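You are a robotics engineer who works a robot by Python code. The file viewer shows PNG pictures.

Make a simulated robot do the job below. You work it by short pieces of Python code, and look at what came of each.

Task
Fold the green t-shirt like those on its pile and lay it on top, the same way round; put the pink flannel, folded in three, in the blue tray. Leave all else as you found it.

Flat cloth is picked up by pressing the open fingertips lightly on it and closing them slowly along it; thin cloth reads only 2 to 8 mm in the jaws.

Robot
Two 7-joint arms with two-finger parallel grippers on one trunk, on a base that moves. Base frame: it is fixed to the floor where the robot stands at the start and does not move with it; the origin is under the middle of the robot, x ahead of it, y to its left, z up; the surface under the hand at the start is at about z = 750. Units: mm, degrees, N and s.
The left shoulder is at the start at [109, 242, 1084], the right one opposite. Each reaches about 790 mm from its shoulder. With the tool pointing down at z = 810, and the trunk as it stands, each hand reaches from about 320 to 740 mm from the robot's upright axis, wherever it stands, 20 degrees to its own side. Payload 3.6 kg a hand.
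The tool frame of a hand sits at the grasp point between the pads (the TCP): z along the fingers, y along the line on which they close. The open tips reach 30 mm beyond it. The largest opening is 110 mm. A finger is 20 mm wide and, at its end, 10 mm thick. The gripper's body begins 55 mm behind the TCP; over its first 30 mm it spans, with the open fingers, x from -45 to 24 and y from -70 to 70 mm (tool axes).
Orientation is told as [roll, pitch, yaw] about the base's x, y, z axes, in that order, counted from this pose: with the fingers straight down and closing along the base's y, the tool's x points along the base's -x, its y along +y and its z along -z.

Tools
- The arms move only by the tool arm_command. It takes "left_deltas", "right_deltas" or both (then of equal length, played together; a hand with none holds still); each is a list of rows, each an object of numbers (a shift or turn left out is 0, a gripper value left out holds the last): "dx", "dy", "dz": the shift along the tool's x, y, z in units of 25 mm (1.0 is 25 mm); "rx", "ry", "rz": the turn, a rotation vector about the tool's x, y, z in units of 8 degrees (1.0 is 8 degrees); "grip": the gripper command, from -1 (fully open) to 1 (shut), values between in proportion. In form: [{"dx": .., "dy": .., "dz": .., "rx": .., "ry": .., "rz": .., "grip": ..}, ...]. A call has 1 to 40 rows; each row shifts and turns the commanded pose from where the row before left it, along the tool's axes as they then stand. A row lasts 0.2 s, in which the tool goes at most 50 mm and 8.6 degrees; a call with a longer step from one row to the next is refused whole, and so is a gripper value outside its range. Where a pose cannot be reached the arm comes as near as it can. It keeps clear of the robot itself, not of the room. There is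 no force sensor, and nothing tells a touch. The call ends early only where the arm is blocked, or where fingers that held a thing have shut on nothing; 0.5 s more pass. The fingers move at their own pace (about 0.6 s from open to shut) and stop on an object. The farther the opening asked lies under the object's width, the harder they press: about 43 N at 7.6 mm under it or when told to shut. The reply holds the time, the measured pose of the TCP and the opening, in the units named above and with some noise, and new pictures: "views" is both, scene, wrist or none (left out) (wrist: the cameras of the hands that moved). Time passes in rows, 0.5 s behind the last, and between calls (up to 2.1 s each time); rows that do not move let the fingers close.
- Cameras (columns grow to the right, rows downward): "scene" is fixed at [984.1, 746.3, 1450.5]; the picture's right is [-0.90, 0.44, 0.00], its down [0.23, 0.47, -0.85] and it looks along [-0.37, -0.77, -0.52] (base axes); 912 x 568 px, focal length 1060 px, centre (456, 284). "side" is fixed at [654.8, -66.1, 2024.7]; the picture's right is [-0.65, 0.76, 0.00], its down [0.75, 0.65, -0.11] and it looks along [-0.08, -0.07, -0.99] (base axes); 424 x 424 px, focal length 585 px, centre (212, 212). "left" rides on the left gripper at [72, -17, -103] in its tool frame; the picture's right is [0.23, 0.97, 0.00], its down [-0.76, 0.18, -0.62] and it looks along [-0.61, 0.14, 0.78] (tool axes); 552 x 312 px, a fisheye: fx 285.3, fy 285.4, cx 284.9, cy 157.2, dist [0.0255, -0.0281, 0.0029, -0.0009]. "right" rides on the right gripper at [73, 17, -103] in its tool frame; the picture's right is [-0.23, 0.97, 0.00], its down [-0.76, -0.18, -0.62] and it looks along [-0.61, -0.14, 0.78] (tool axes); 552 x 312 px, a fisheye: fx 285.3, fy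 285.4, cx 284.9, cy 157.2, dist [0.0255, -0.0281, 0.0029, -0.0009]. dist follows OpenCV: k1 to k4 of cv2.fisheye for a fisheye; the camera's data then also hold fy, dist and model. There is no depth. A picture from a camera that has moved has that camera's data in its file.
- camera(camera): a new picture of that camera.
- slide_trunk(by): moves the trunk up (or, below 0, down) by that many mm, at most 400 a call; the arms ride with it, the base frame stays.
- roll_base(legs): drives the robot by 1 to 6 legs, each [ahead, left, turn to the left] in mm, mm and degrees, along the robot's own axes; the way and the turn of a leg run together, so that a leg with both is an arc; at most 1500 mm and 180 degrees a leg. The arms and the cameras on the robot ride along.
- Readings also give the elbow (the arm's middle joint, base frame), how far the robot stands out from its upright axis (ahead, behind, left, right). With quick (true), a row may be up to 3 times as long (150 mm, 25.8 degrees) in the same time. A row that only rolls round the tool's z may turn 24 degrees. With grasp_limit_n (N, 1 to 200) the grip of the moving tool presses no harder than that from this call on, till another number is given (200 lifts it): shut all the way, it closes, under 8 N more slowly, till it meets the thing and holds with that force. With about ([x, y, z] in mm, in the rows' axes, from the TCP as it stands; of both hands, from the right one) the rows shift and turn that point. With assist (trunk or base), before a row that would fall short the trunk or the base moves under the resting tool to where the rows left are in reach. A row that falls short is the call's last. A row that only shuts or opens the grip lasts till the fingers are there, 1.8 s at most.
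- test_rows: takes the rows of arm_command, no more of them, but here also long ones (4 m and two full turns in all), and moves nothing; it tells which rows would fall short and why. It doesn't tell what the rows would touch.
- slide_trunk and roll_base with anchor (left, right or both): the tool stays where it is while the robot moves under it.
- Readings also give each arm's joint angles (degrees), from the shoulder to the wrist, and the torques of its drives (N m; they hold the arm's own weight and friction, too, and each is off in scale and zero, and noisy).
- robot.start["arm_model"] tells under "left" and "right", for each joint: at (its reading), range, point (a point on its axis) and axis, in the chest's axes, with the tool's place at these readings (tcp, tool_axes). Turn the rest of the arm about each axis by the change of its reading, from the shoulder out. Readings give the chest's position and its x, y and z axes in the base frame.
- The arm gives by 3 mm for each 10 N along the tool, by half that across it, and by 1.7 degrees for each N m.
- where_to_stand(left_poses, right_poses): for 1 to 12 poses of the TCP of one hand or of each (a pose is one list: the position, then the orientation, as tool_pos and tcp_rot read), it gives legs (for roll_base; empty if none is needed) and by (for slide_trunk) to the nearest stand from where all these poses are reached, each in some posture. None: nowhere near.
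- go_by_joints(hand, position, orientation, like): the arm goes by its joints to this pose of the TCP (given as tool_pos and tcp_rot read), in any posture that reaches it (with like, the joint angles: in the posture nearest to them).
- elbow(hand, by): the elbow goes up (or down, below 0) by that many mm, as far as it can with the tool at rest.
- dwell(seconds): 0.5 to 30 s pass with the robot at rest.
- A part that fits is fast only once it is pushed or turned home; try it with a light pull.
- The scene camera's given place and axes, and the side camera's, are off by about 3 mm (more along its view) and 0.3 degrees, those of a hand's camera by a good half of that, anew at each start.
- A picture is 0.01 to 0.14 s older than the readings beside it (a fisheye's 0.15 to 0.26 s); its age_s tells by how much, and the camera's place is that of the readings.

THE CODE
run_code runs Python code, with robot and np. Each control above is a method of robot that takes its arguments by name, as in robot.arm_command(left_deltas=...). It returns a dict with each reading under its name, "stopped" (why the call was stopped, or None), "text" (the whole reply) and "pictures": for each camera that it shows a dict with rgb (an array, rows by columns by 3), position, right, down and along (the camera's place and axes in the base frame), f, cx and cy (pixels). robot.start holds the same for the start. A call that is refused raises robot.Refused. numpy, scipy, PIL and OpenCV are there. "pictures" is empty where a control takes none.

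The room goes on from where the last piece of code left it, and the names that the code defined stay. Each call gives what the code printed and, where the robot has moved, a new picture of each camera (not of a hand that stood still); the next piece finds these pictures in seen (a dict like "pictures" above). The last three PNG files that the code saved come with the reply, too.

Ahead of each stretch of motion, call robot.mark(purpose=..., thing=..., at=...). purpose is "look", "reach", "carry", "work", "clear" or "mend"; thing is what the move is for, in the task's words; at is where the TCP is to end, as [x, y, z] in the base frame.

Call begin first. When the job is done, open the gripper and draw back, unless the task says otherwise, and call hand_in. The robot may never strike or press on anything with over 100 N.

Request:
begin()

```text
The code runs in /workdir/runs/start0.
t: 0.0
left_tool_pos: [458.6, 140.4, 979.9]
left_tcp_rot: [0.4, 0.2, -0.2]
left_opening: 109.9
left_joint angles: [116.1, 38.2, -87.3, 114.5, 142.1, -117.5, 116.4]
left_joint torques: [15.67, -0.39, 5.52, -0.25, -0.17, -0.01, -0.04]
left_elbow: [367.1, 412.0, 1138.0]
right_tool_pos: [446.0, -300.4, 917.8]
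right_tcp_rot: [0.4, 0.1, -0.1]
right_opening: 109.9
right_joint angles: [141.2, 62.6, -129.0, 122.0, -106.0, 91.7, -154.7]
right_joint torques: [8.75, -3.7, 7.63, -1.06, -0.07, 0.05, 0.01]
right_elbow: [250.9, -508.0, 1166.9]
trunk travel left (down, up): [-202.0, 561.0]
robot x, y, heading: [4.1, -0.2, 0.0]
stands out: [520.0, 270.0, 470.0, 580.0]
chest position: [90.4, -0.1, 1088.5]
chest axes: [[0.9683, 0.0, -0.2498], [0.0, 1.0, 0.0001], [0.2498, -0.0001, 0.9683]]
at 0 s; pictures: scene, right, left, side
```

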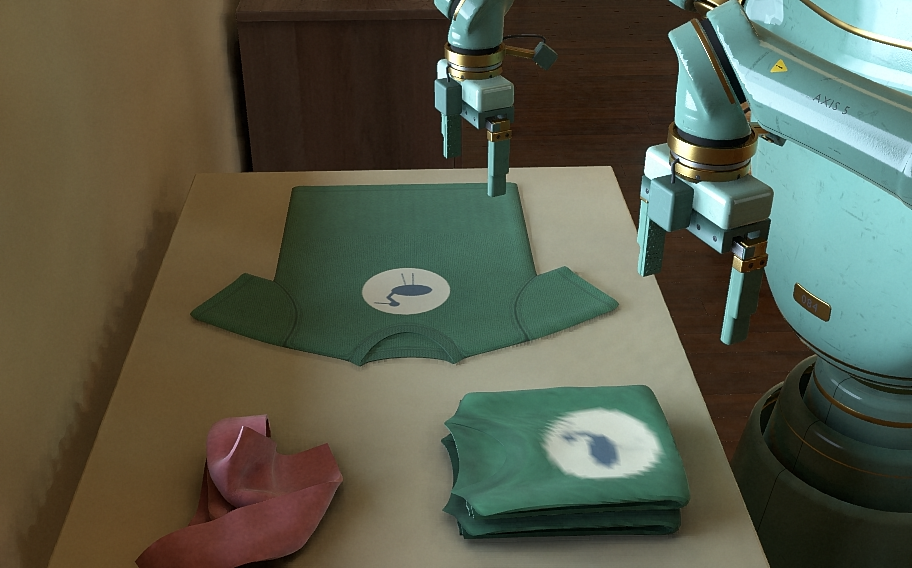

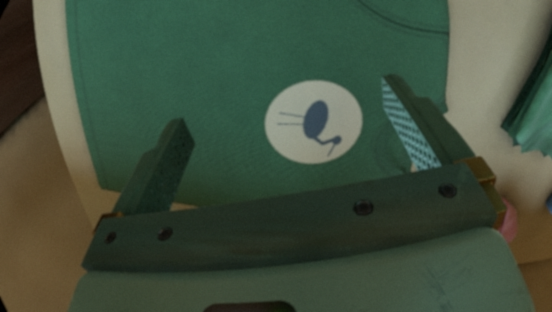

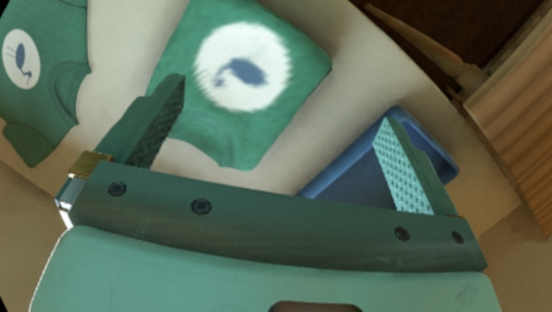

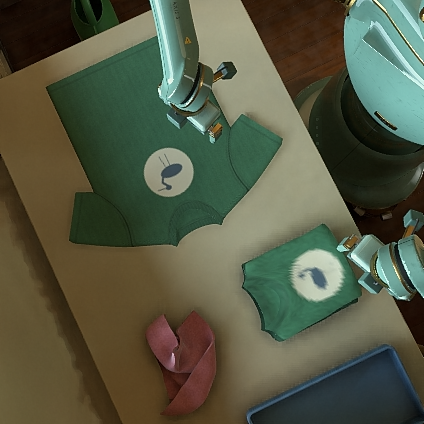

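```python
import numpy as np, cv2, json
from PIL import Image
print(robot.start.keys())
for k,v in robot.start.items():
    if k not in ('pictures','text'): print(k, v)
for k,p in robot.start['pictures'].items():
    print(k,{a:(b if a!='rgb' else b.shape) for a,b in p.items()})
P0=robot.start['pictures']
def up(img,s): 
    return cv2.resize(img,None,fx=s,fy=s,interpolation=cv2.INTER_CUBIC)
Image.fromarray(up(P0['side']['rgb'],3)).save('side0.png')
Image.fromarray(up(P0['scene']['rgb'],2)).save('scene0.png')
```

```text
dict_keys(['stopped', 'text', 't', 'left_tool_pos', 'left_tcp_rot', 'left_opening', 'left_joint angles', 'left_joint torques', 'left_elbow', 'right_tool_pos', 'right_tcp_rot', 'right_opening', 'right_joint angles', 'right_joint torques', 'right_elbow', 'trunk travel left (down, up)', 'robot x, y, heading', 'stands out', 'chest position', 'chest axes', 'pictures', 'arm_model'])
stopped None
t 0.0
left_tool_pos [458.6, 140.4, 979.9]
left_tcp_rot [0.4, 0.2, -0.2]
left_opening 109.9
left_joint angles [116.1, 38.2, -87.3, 114.5, 142.1, -117.5, 116.4]
left_joint torques [15.67, -0.39, 5.52, -0.25, -0.17, -0.01, -0.04]
left_elbow [367.1, 412.0, 1138.0]
right_tool_pos [446.0, -300.4, 917.8]
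right_tcp_rot [0.4, 0.1, -0.1]
right_opening 109.9
right_joint angles [141.2, 62.6, -129.0, 122.0, -106.0, 91.7, -154.7]
right_joint torques [8.75, -3.7, 7.63, -1.06, -0.07, 0.05, 0.01]
right_elbow [250.9, -508.0, 1166.9]
trunk travel left (down, up) [-202.0, 561.0]
robot x, y, heading [4.1, -0.2, 0.0]
stands out [520.0, 270.0, 470.0, 580.0]
chest position [90.4, -0.1, 1088.5]
chest axes [[0.9683, 0.0, -0.2498], [0.0, 1.0, 0.0001], [0.2498, -0.0001, 0.9683]]
arm_model {'left': {'at': [116.09, 38.22, -87.33, 114.47, 142.06, -117.53, 116.39], 'range': [[-66.0, 170.0], [-23.0, 147.0], [-147.0, 147.0], [2.0, 144.0], [-164.0, 164.0], [-164.0, 164.0], [-172.0, 172.0]], 'point': [[19.3, 173.8, 0.1], [19.3, 241.8, 0.1], [85.3, 299.7, 32.5], [254.9, 412.0, 117.2], [298.0, 329.5, 143.3], [336.1, 139.4, 171.2], [349.6, 139.7, 117.9]], 'axis': [[0.0, -1.0, 0.0001], [-0.4403, 0.0001, 0.8979], [-0.7054, -0.6188, -0.3458], [0.4657, -0.0367, -0.8842], [-0.1942, 0.9705, -0.1426], [-0.8749, 0.3837, 0.2957], [-0.2471, -0.0064, 0.969]], 'slides': [False, False, False, False, False, False, False], 'tcp': [383.0, 140.6, -12.9], 'tool_axes': [[-0.969, 0.0026, -0.247], [0.0009, 1.0, 0.0069], [0.2471, 0.0064, -0.969]]}, 'right': {'at': [141.17, 62.58, -128.95, 121.96, -105.99, 91.67, -154.66], 'range': [[-66.0, 170.0], [-23.0, 147.0], [-147.0, 147.0], [2.0, 144.0], [-164.0, 164.0], [-164.0, 164.0], [-172.0, 172.0]], 'point': [[19.3, -173.6, 0.2], [19.3, -241.6, 0.2], [46.3, -324.7, 33.8], [136.2, -508.1, 116.4], [215.6, -453.3, 121.2], [339.0, -301.8, 108.0], [352.7, -301.4, 54.7]], 'axis': [[0.0, -1.0, 0.0001], [0.7794, -0.0001, -0.6265], [0.2885, -0.8876, 0.359], [-0.2565, 0.2896, 0.9221], [0.63, 0.7736, -0.0677], [-0.2339, 0.787, -0.5709], [0.2495, 0.0073, -0.9684]], 'slides': [False, False,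 False, False, False, False, False], 'tcp': [386.4, -300.4, -76.0], 'tool_axes': [[-0.9684, 0.0023, -0.2495], [0.0004, 1.0, 0.0076], [0.2495, 0.0073, -0.9684]]}}
scene {'position': array([ 984.1,  746.3, 1450.5]), 'right': array([-0.8989,  0.4382,  0.    ]), 'down': array([ 0.2293,  0.4704, -0.8521]), 'along': array([-0.3734, -0.766 , -0.5233]), 'f': 1059.9, 'cx': 456.0, 'cy': 284.0, 'age_s': 0.069, 'rgb': (568, 912, 3)}
right {'position': array([ 374.4, -284.3, 1021.7]), 'right': array([0.2295, 0.9733, 0.0065]), 'down': array([ 0.7614, -0.1836,  0.6217]), 'along': array([ 0.6063, -0.1377, -0.7832]), 'f': 285.3, 'cx': 284.9, 'cy': 157.2, 'fy': 285.4, 'dist': array([ 0.0255, -0.0281,  0.0029, -0.0009]), 'model': 'fisheye', 'age_s': 0.219, 'rgb': (312, 552, 3)}
left {'position': array([ 386.8,  122.9, 1083.7]), 'right': array([-0.2246,  0.9744,  0.0065]), 'down': array([0.7638, 0.1719, 0.6222]), 'along': array([ 0.6052,  0.1447, -0.7828]), 'f': 285.3, 'cx': 284.9, 'cy': 157.2, 'fy': 285.4, 'dist': array([ 0.0255, -0.0281,  0.0029, -0.0009]), 'model': 'fisheye', 'age_s': 0.22, 'rgb': (312, 552, 3)}
side {'position': array([ 654.8,  -66.1, 2024.7]), 'right': array([-0.6539,  0.7566,  0.    ]), 'down': array([ 0.7521,  0.65  , -0.1088]), 'along': array([-0.0823, -0.0712, -0.9941]), 'f': 584.8, 'cx': 212.0, 'cy': 212.0, 'age_s': 0.05, 'rgb': (424, 424, 3)}
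at 0 s; pictures: side0.png, scene0.png
```

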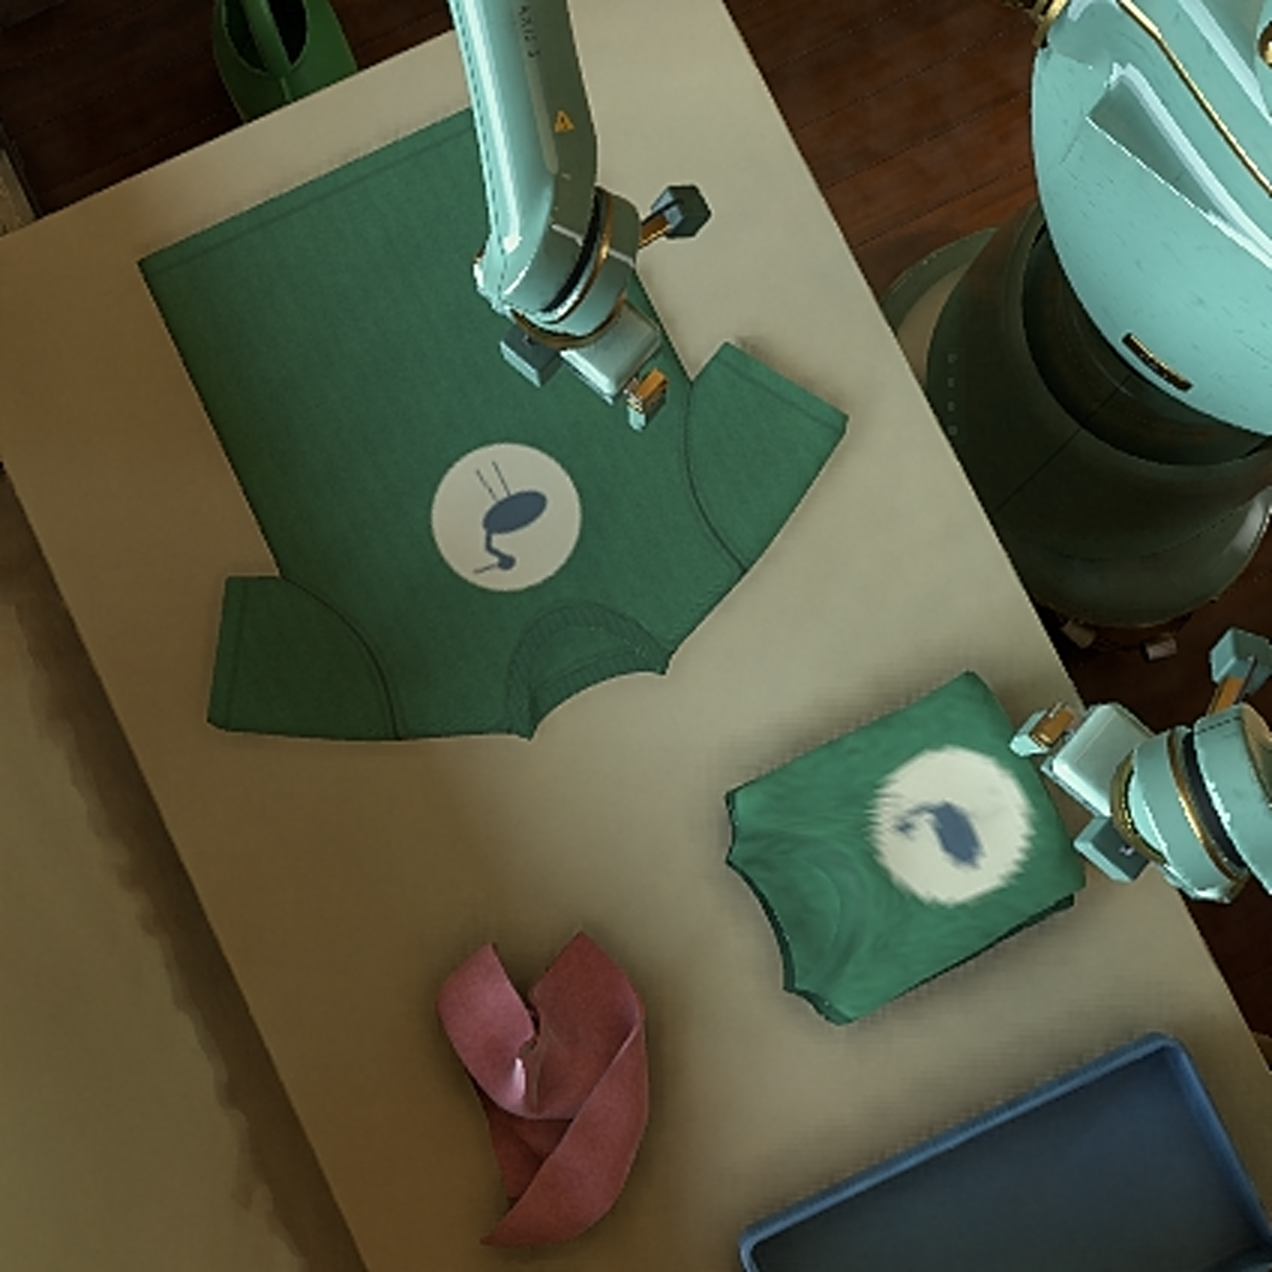

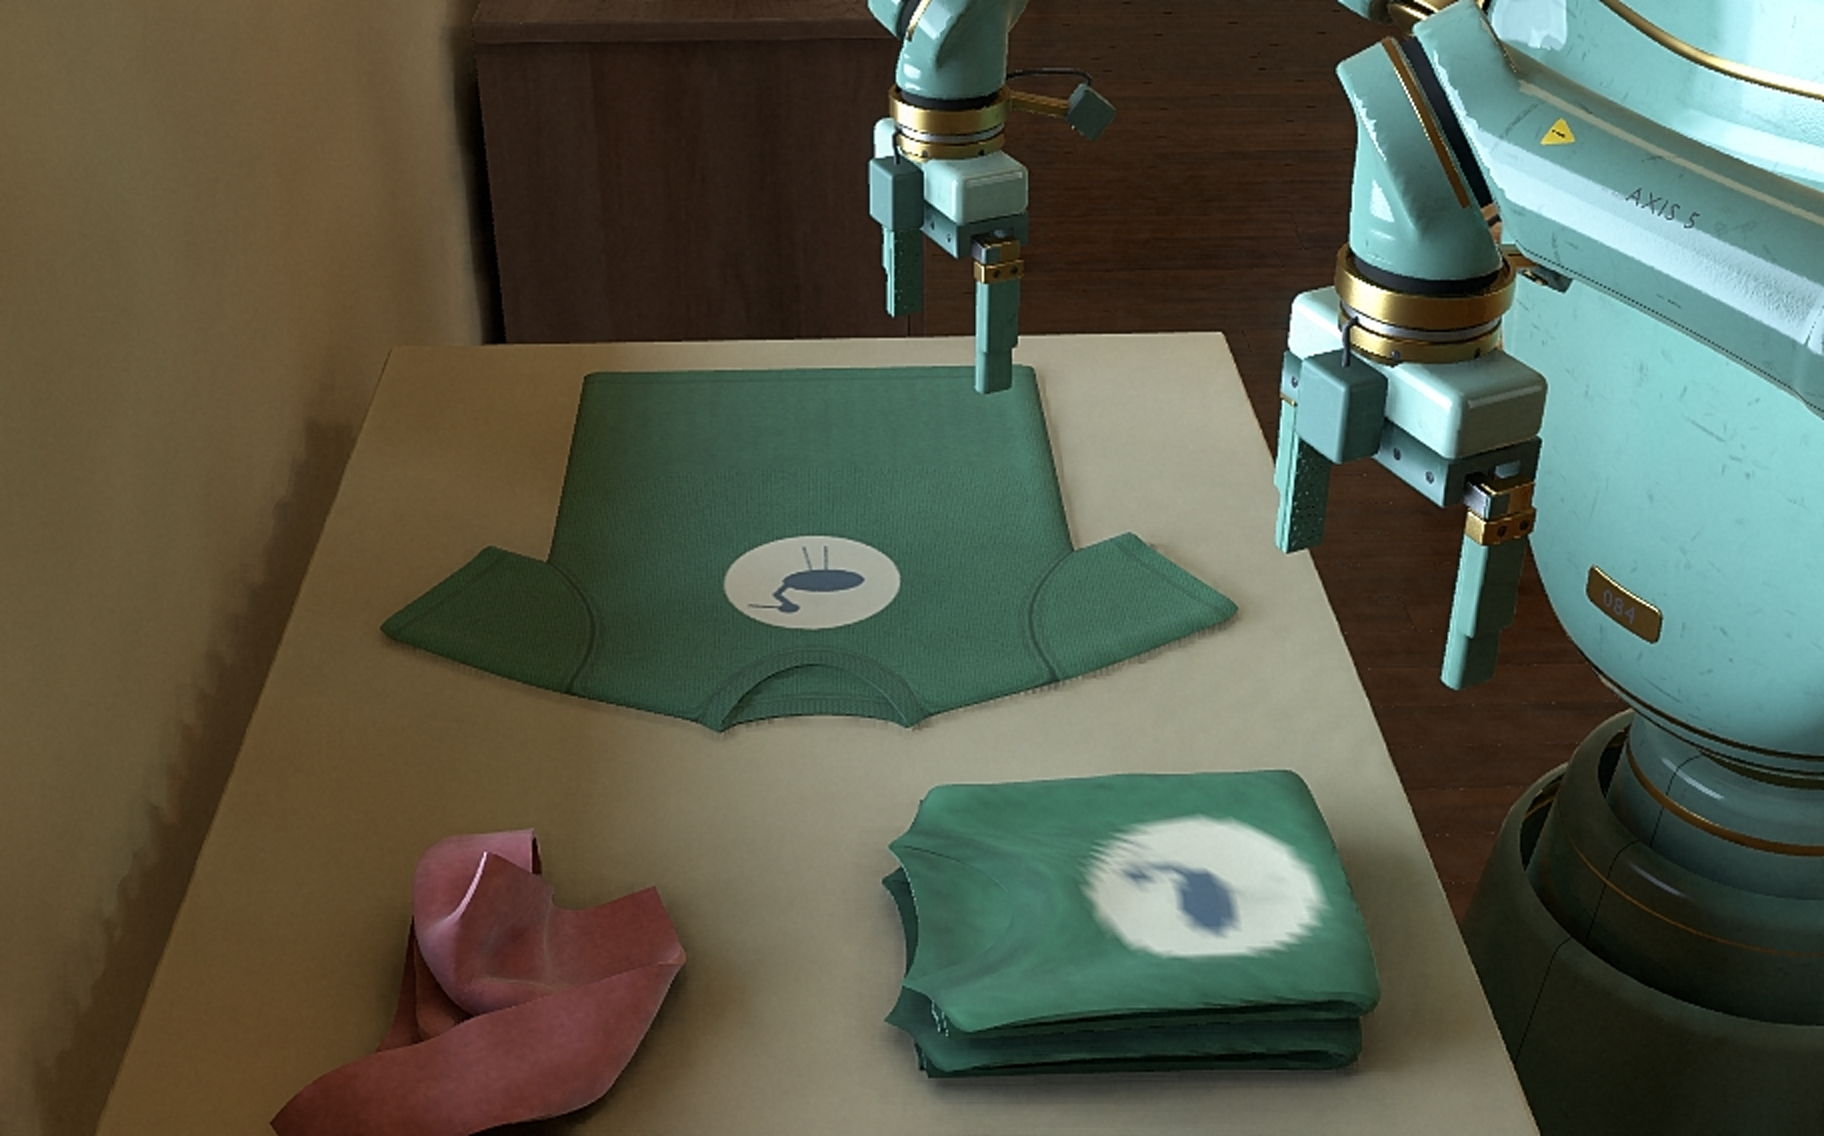

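```python
def proj(p, X):
    X=np.asarray(X,float); d=X-p['position']
    x=d@p['right']; y=d@p['down']; z=d@p['along']
    if p.get('model')=='fisheye':
        r=np.hypot(x,y); th=np.arctan2(r,z); k=p['dist']
        thd=th*(1+k[0]*th**2+k[1]*th**4+k[2]*th**6+k[3]*th**8)
        s=thd/np.maximum(r,1e-9)
        return np.stack([p['f']*x*s+p['cx'], p['fy']*y*s+p['cy']],-1)
    return np.stack([p['f']*x/z+p['cx'], p['f']*y/z+p['cy']],-1)
def ray(p,uv):
    u,v=uv
    if p.get('model')=='fisheye':
        a=(u-p['cx'])/p['f']; b=(v-p['cy'])/p['fy']; thd=np.hypot(a,b); k=p['dist']; th=thd
        for i in range(20):
            th=thd/(1+k[0]*th**2+k[1]*th**4+k[2]*th**6+k[3]*th**8)
        s=np.sin(th)/max(thd,1e-9)
        d=a*s*p['right']+b*s*p['down']+np.cos(th)*p['along']
    else:
        d=(u-p['cx'])/p['f']*p['right']+(v-p['cy'])/p['f']*p['down']+p['along']
    return d/np.linalg.norm(d)
def hit(p,uv,z=750):
    d=ray(p,uv); return p['position']+d*(z-p['position'][2])/d[2]
def tri(*obs):
    A=np.zeros((3,3)); b=np.zeros(3)
    for p,uv in obs:
        d=ray(p,uv); M=np.eye(3)-np.outer(d,d); A+=M; b+=M@p['position']
    X=np.linalg.solve(A,b)
    res=[np.linalg.norm(np.cross(X-p['position'],ray(p,uv))) for p,uv in obs]
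    return X.round(1),np.round(res,1)
def ortho(p,z=750,xr=(150,1100),yr=(-800,700),s=1.0,grid=100,gain=1.0):
    # picture: up = +x, left = +y
    xs=np.arange(xr[1],xr[0],-1/s); ys=np.arange(yr[1],yr[0],-1/s)
    X,Y=np.meshgrid(xs,ys,indexing='ij')
    W=np.stack([X,Y,np.full_like(X,z)],-1)
    uv=proj(p,W).astype(np.float32)
    im=cv2.remap(p['rgb'],uv[...,0],uv[...,1],cv2.INTER_CUBIC)
    im=np.clip(im*float(gain),0,255).astype(np.uint8)
    if grid:
        ov=im.copy()
        for x in range(int(np.ceil(xr[0]/grid))*grid,int(xr[1])+1,grid):
            r=int(round((xr[1]-x)*s)); cv2.line(ov,(0,r),(im.shape[1],r),(255,255,255),1)
        for y in range(int(np.ceil(yr[0]/grid))*grid,int(yr[1])+1,grid):
            c=int(round((yr[1]-y)*s)); cv2.line(ov,(c,0),(c,im.shape[0]),(255,255,255),1)
        im=cv2.addWeighted(ov,0.25,im,0.75,0)
        for x in range(int(np.ceil(xr[0]/grid))*grid,int(xr[1])+1,grid):
            r=int(round((xr[1]-x)*s)); cv2.putText(im,str(x),(2,r-2),0,0.45,(255,255,0),1)
        for y in range(int(np.ceil(yr[0]/grid))*grid,int(yr[1])+1,grid):
            c=int(round((yr[1]-y)*s)); cv2.putText(im,str(y),(c+2,14),0,0.45,(255,255,0),1)
    return im
def save(im,n): Image.fromarray(im).save(n)
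save(ortho(P0['side'],gain=1.4),'o_side.png'); save(ortho(P0['scene'],gain=1.4),'o_scene.png')
sc,sd=P0['scene'],P0['side']
def S2(u,v): return ((u+.5)/2-.5,(v+.5)/2-.5)
def S3(u,v): return ((u+.5)/3-.5,(v+.5)/3-.5)
for n,a,b in [('hem far',(585,375),(138,263)),('sl far low',(488,546),(227,577)),('sl far top',(381,629),(208,721)),('neck far',(719,731),(531,738)),('neck near',(912,727),(666,674)),('sl near top',(1238,608),(848,417)),('sl near low',(1130,533),(726,342)),('pit far',(548,562),(279,576)),('pit near',(1073,550),(692,380)),('logo',(812,582),(506,517)),
  ('pile logo',(1203,886),(950,825)),('pile c1',(1296,772),(970,672)),('pile c2',(1380,1000),(1085,884)),('pile c3',(960,1032),(843,1023)),('pile c4',(935,787),(728,795)),('pile n1',(889,847),(727,860)),('pile n2',(903,987),(786,989)),
  ('fl c1',(655,886),(582,932)),('fl c2',(533,829),(492,942)),('fl c3',(272,1125),(482,1243)),('fl c4',(485,852),(522,1060))]:
    print(n,tri((sc,S2(*a)),(sd,S3(*b))))
```

```text
hem far (array([ 582.8, -623.1,  754. ]), array([2.2, 2.2]))
sl far low (array([ 715.8, -413.9,  754.7]), array([3.7, 3.7]))
sl far top (array([ 801.6, -353.5,  751.5]), array([2.1, 2.1]))
neck far (array([ 657.1, -168. ,  751. ]), array([1.8, 1.8]))
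neck near (array([ 557.8, -124.4,  750.7]), array([1.9, 1.9]))
sl near top (array([ 325.2, -147.1,  752. ]), array([1.9, 1.9]))
sl near low (array([ 340.4, -251.6,  753.5]), array([0.8, 0.8]))
pit far (array([ 688. , -385.8,  750.8]), array([1.2, 1.2]))
pit near (array([ 379.7, -253.1,  750.4]), array([2.6, 2.6]))
logo (array([ 547. , -289. ,  751.7]), array([1.9, 1.9]))
pile logo (array([510.3,  97.6, 785.5]), array([1.6, 1.6]))
pile c1 (array([417.1,  39.8, 784. ]), array([0.8, 0.8]))
pile c2 (array([479.2, 196.2, 781.9]), array([1.1, 1.1]))
pile c3 (array([661.6, 130.5, 782. ]), array([1.1, 1.1]))
pile c4 (array([593.4, -32.6, 783.3]), array([1.6, 1.6]))
pile n1 (array([630.4,  -4.3, 777.8]), array([0.8, 0.8]))
pile n2 (array([669.3,  86.5, 775.3]), array([1.8, 1.8]))
fl c1 (array([737.7, -48.8, 758.5]), array([2.2, 2.2]))
fl c2 (array([784.1, -92.6, 779.6]), array([3.4, 3.4]))
fl c3 (array([943.8,  38.8, 767.4]), array([2.4, 2.4]))
fl c4 (array([823.9, -24.8, 828.6]), array([2.9, 2.9]))
at 0 s; pictures: o_side.png, o_scene.png
```

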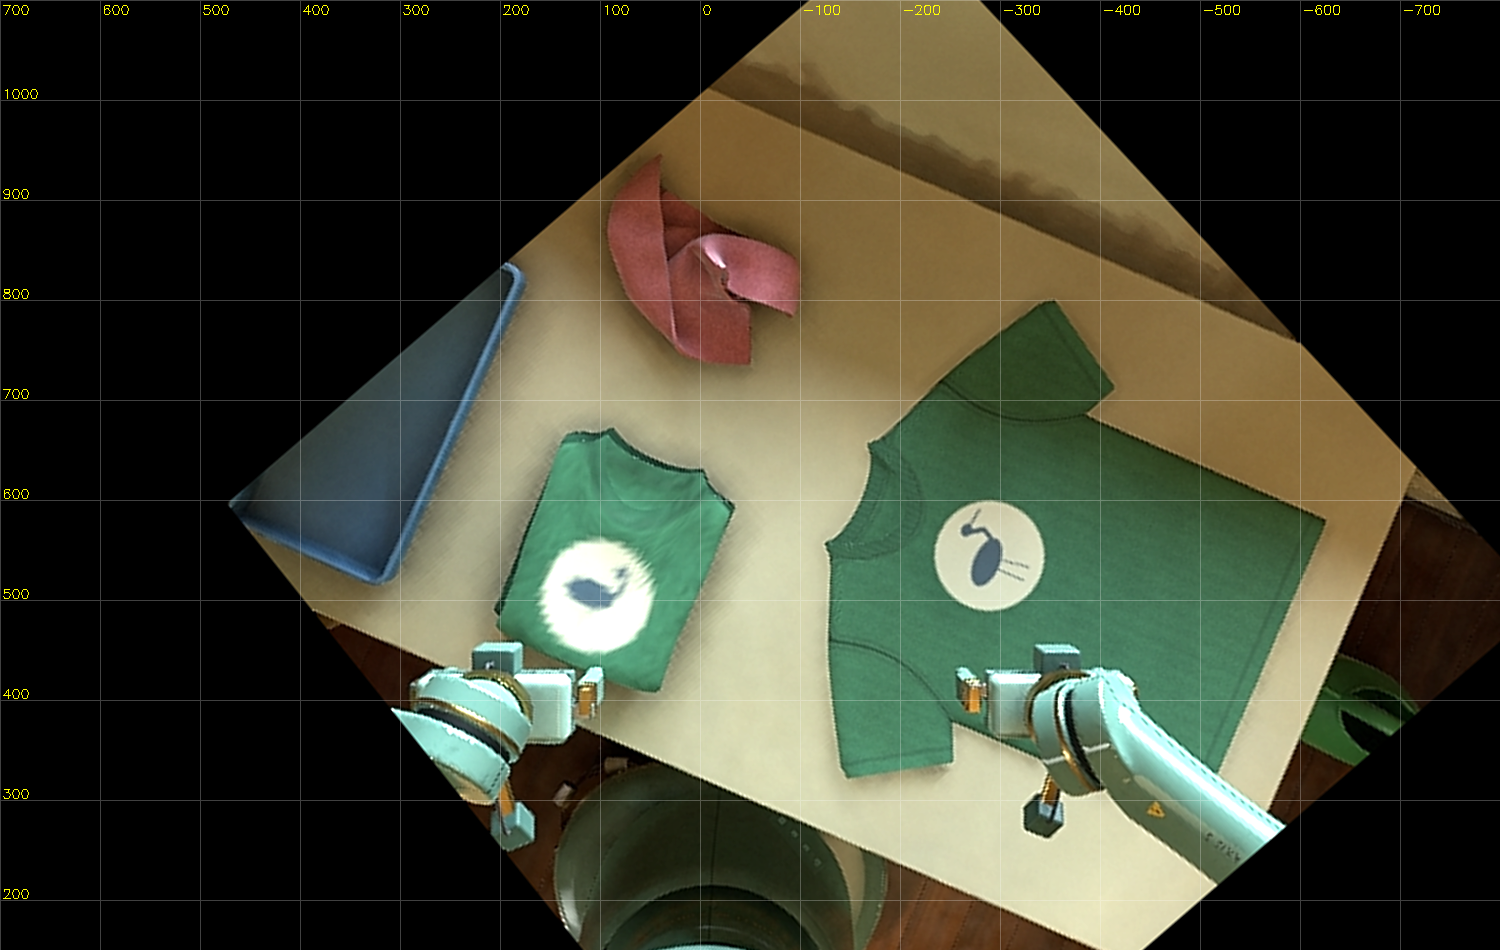

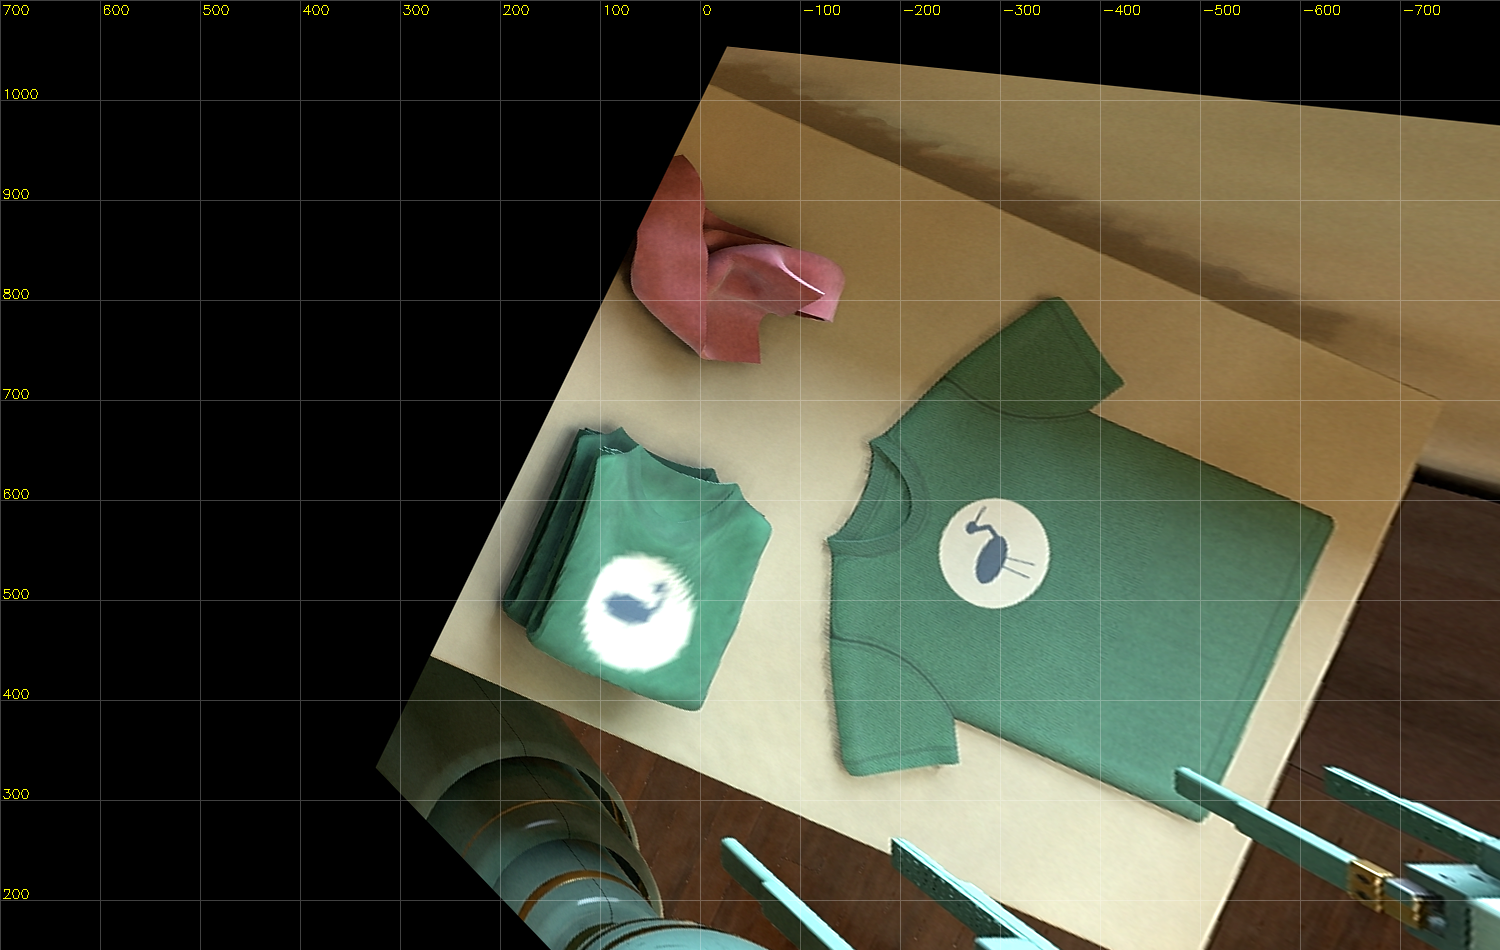

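```python
def crop(p,box,s,gain=1.0,gamma=1.0):
    x0,y0,x1,y1=box
    im=p['rgb'][y0:y1,x0:x1].astype(float)/255
    im=np.clip(im*gain,0,1)**gamma
    return cv2.resize((im*255).astype(np.uint8),None,fx=s,fy=s,interpolation=cv2.INTER_LANCZOS4)
# average several still pictures for less grain
def avg(cam,n=6):
    ps=[robot.camera(camera=cam)['pictures'][cam] for i in range(n)]
    q=dict(ps[-1]); q['rgb']=np.mean([p['rgb'].astype(float) for p in ps],0).round().astype(np.uint8); return q
scA=avg('scene',4); sdA=avg('side',4)
save(crop(scA,(420,370,710,560),6,1.3,0.7),'a.png')
save(crop(scA,(300,250,520,380),6,1.3,0.8),'b.png')
save(crop(scA,(120,400,360,568),6,1.3,0.8),'c.png')
```

```text
at 0 s; pictures: a.png, b.png, c.png
```

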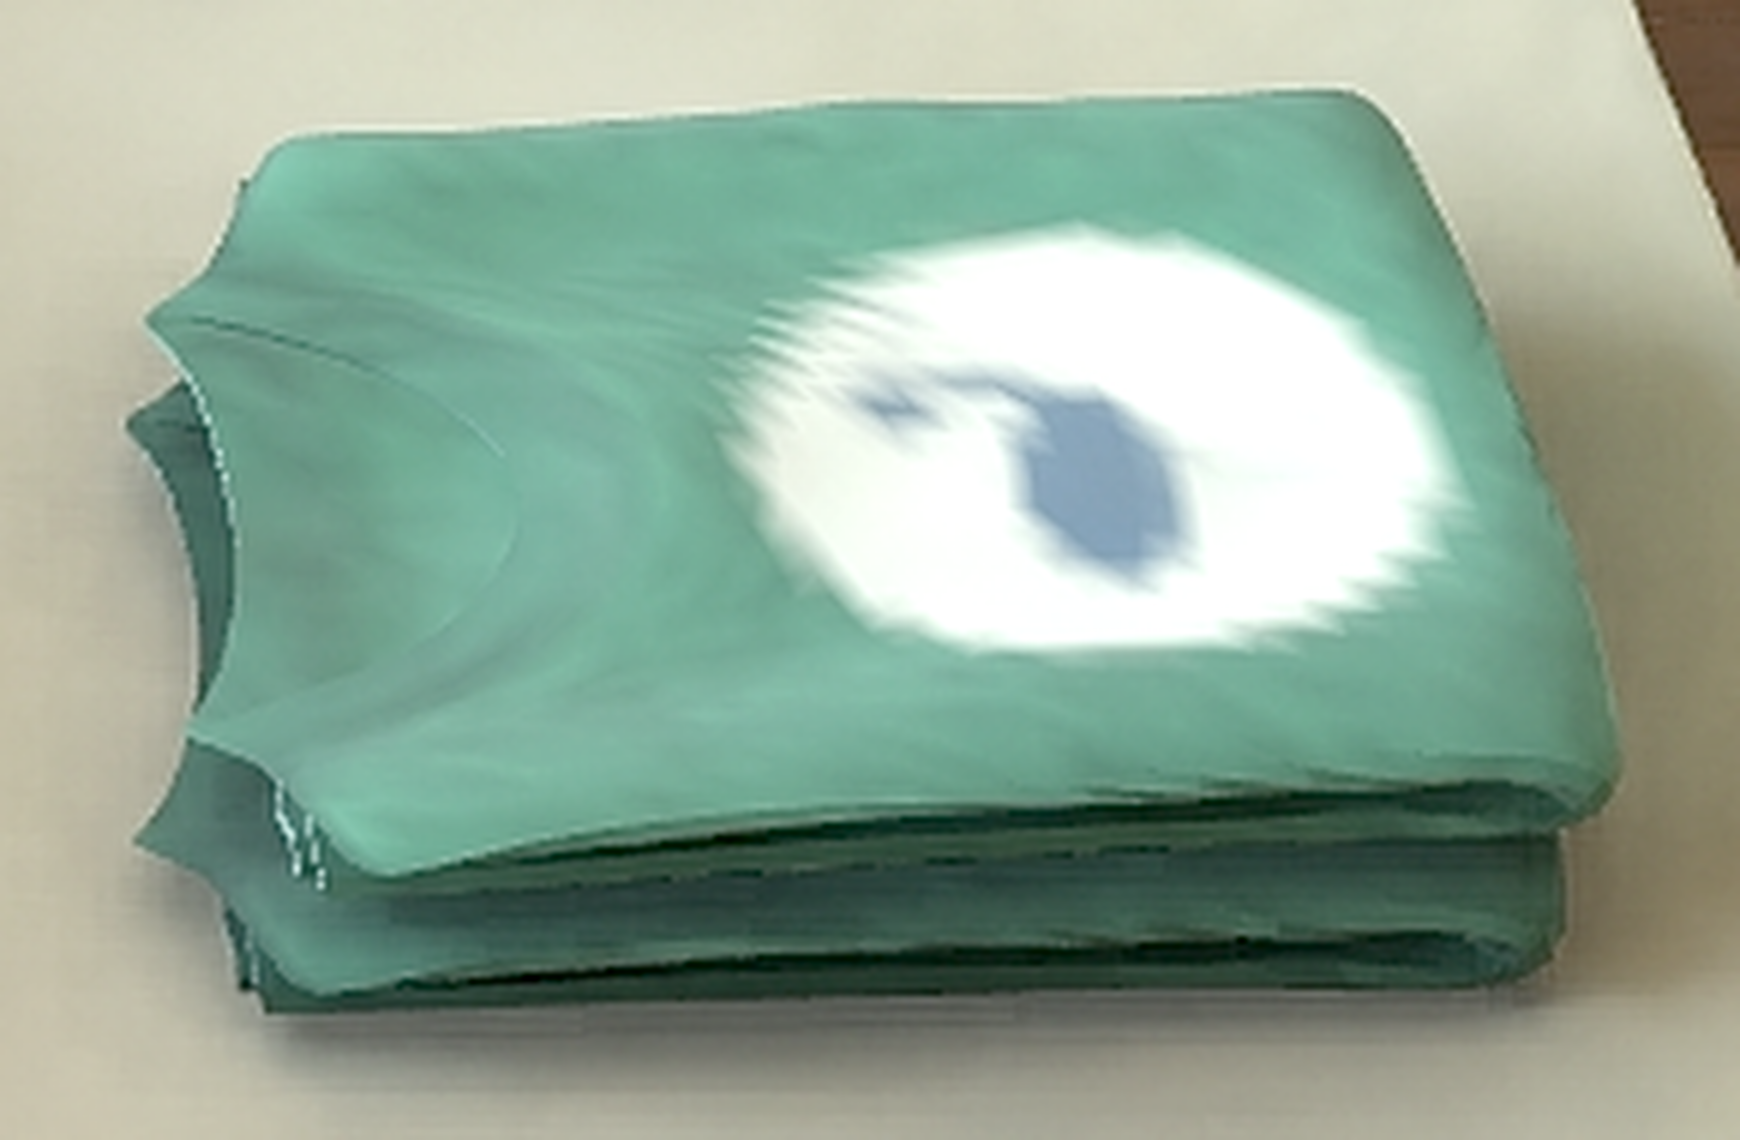

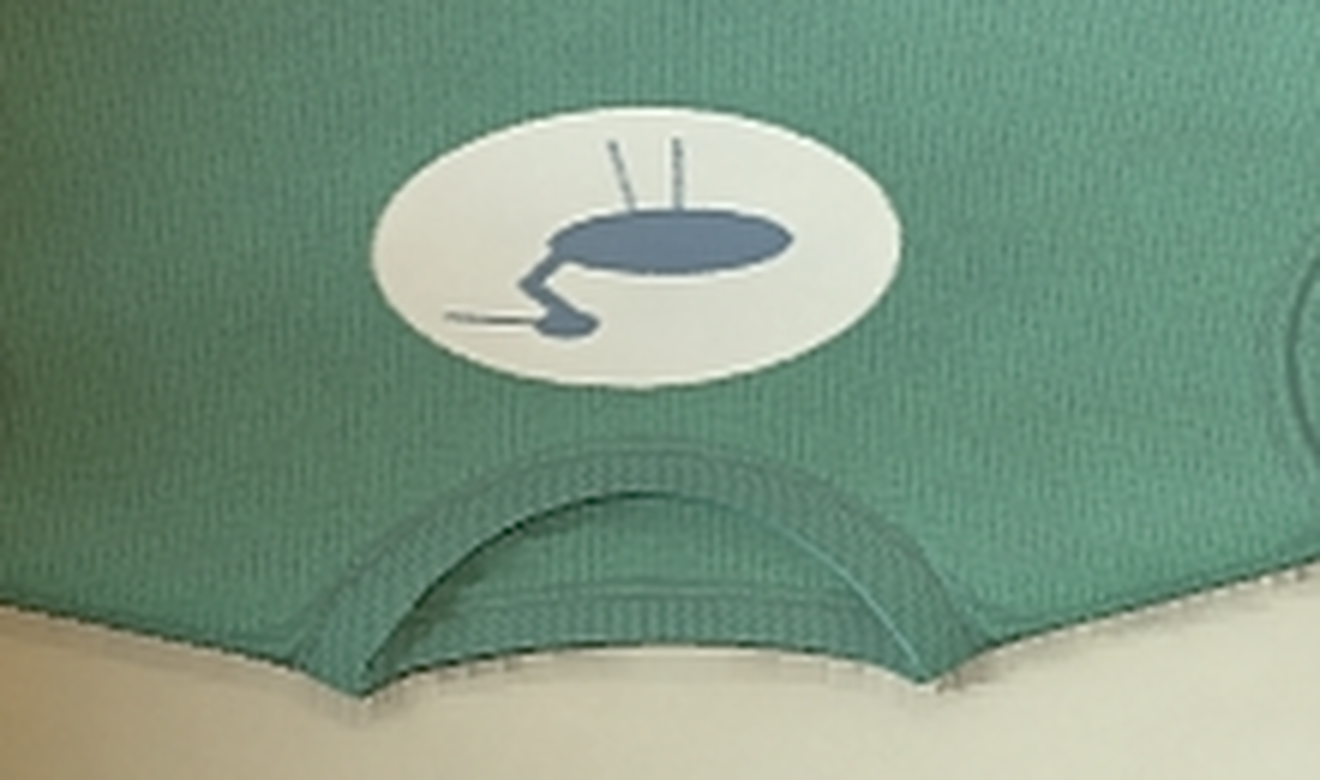

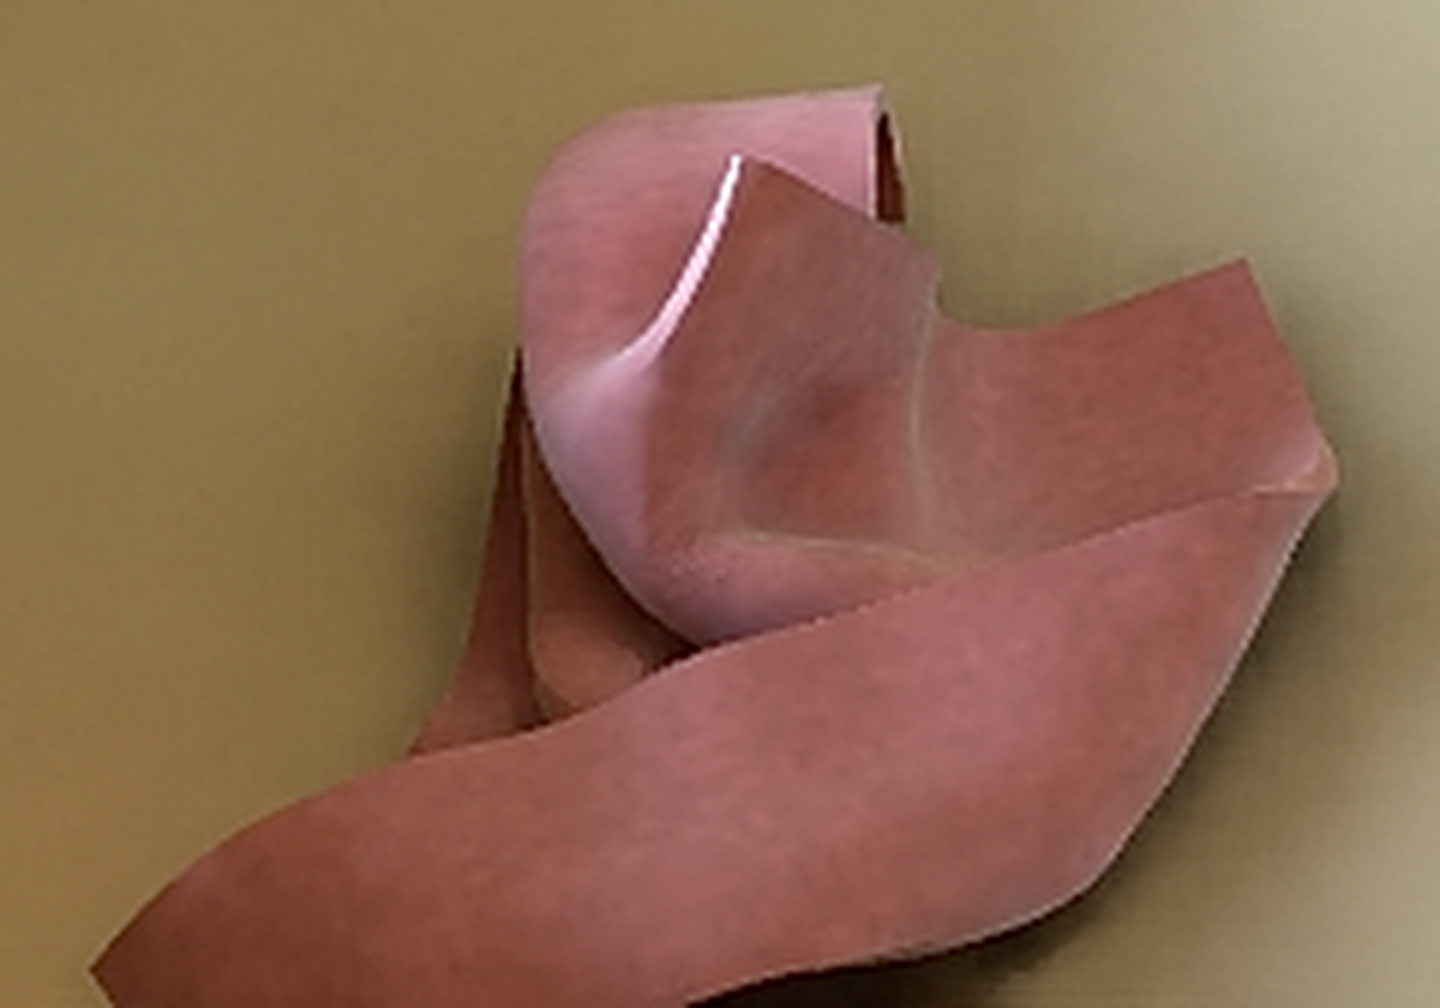

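```python
A=np.radians(-23.2)
U=np.array([np.cos(A),np.sin(A),0]); V=np.array([-np.sin(A),np.cos(A),0]); Z=np.array([0,0,1.])
RT=np.stack([U,V,Z],1)   # table -> base
def T2B(p): return RT@np.asarray(p,float)
def B2T(p): return RT.T@np.asarray(p,float)
def orthoT(p,z=750,ur=(250,1000),vr=(-450,850),s=1.2,grid=50,gain=1.3,gamma=0.85):
    us=np.arange(ur[1],ur[0],-1/s); vs=np.arange(vr[1],vr[0],-1/s)
    X,Y=np.meshgrid(us,vs,indexing='ij')
    W=np.stack([X,Y,np.full_like(X,z)],-1)@RT.T
    uv=proj(p,W).astype(np.float32)
    im=cv2.remap(p['rgb'],uv[...,0],uv[...,1],cv2.INTER_CUBIC)
    im=(np.clip(im*float(gain)/255,0,1)**gamma*255).astype(np.uint8)
    if grid:
        ov=im.copy()
        xs=range(int(np.ceil(ur[0]/grid))*grid,int(ur[1])+1,grid); ys=range(int(np.ceil(vr[0]/grid))*grid,int(vr[1])+1,grid)
        for x in xs:
            r=int(round((ur[1]-x)*s)); cv2.line(ov,(0,r),(im.shape[1],r),(255,255,255),1)
        for y in ys:
            c=int(round((vr[1]-y)*s)); cv2.line(ov,(c,0),(c,im.shape[0]),(255,255,255),1)
        im=cv2.addWeighted(ov,0.22,im,0.78,0)
        for x in xs:
            r=int(round((ur[1]-x)*s)); cv2.putText(im,str(x),(2,r-2),0,0.42,(255,255,0),1)
        for y in ys:
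            c=int(round((vr[1]-y)*s)); cv2.putText(im,str(y),(c+2,14),0,0.42,(255,255,0),1)
    return im
def triT(*obs):
    X,r=tri(*obs); return B2T(X).round(1),r
def hitT(p,uv,z=750): return B2T(hit(p,uv,z)).round(1)
save(orthoT(sdA,z=752),'a.png'); save(orthoT(scA,z=752),'b.png'); save(orthoT(P0['left'],z=752,vr=(-200,1100)),'c.png')
for n,a,b in [('hem far',(585,375),(138,263)),('sl far low',(488,546),(227,577)),('sl far top',(381,629),(208,721)),('neck far',(719,731),(531,738)),('neck near',(912,727),(666,674)),('sl near top',(1238,608),(848,417)),('sl near low',(1130,533),(726,342)),('pit far',(548,562),(279,576)),('pit near',(1073,550),(692,380)),('logo',(812,582),(506,517)),
  ('pile logo',(1203,886),(950,825)),('pile c1',(1296,772),(970,672)),('pile c2',(1380,1000),(1085,884)),('pile c3',(960,1032),(843,1023)),('pile c4',(935,787),(728,795)),('pile n1',(889,847),(727,860)),('pile n2',(903,987),(786,989)),
  ('fl c1',(655,886),(582,932)),('fl c2',(533,829),(492,942)),('fl c3',(272,1125),(482,1243)),('fl c4',(485,852),(522,1060))]:
    print(n,triT((sc,S2(*a)),(sd,S3(*b))))
print(hitT(sc,S2(1032,367),753))
```

```text
hem far (array([ 781.1, -343.1,  754. ]), array([2.2, 2.2]))
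sl far low (array([821. , -98.4, 754.7]), array([3.7, 3.7]))
sl far top (array([876. ,  -9.1, 751.5]), array([2.1, 2.1]))
neck far (array([670.1, 104.4, 751. ]), array([1.8, 1.8]))
neck near (array([561.7, 105.4, 750.7]), array([1.9, 1.9]))
sl near top (array([356.9,  -7.1, 752. ]), array([1.9, 1.9]))
sl near low (array([412. , -97.2, 753.5]), array([0.8, 0.8]))
pit far (array([784.3, -83.6, 750.8]), array([1.2, 1.2]))
pit near (array([448.7, -83.1, 750.4]), array([2.6, 2.6]))
logo (array([616.6, -50.1, 751.7]), array([1.9, 1.9]))
pile logo (array([430.6, 290.7, 785.5]), array([1.6, 1.6]))
pile c1 (array([367.7, 200.9, 784. ]), array([0.8, 0.8]))
pile c2 (array([363.2, 369.1, 781.9]), array([1.1, 1.1]))
pile c3 (array([556.7, 380.6, 782. ]), array([1.1, 1.1]))
pile c4 (array([558.3, 203.8, 783.3]), array([1.6, 1.6]))
pile n1 (array([581.1, 244.4, 777.8]), array([0.8, 0.8]))
pile n2 (array([581.1, 343.2, 775.3]), array([1.8, 1.8]))
fl c1 (array([697.3, 245.8, 758.5]), array([2.2, 2.2]))
fl c2 (array([757.2, 223.8, 779.6]), array([3.4, 3.4]))
fl c3 (array([852.2, 407.5, 767.4]), array([2.4, 2.4]))
fl c4 (array([767. , 301.8, 828.6]), array([2.9, 2.9]))
[ 452.6 -342.6  753. ]
at 0 s; pictures: a.png, b.png, c.png
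```

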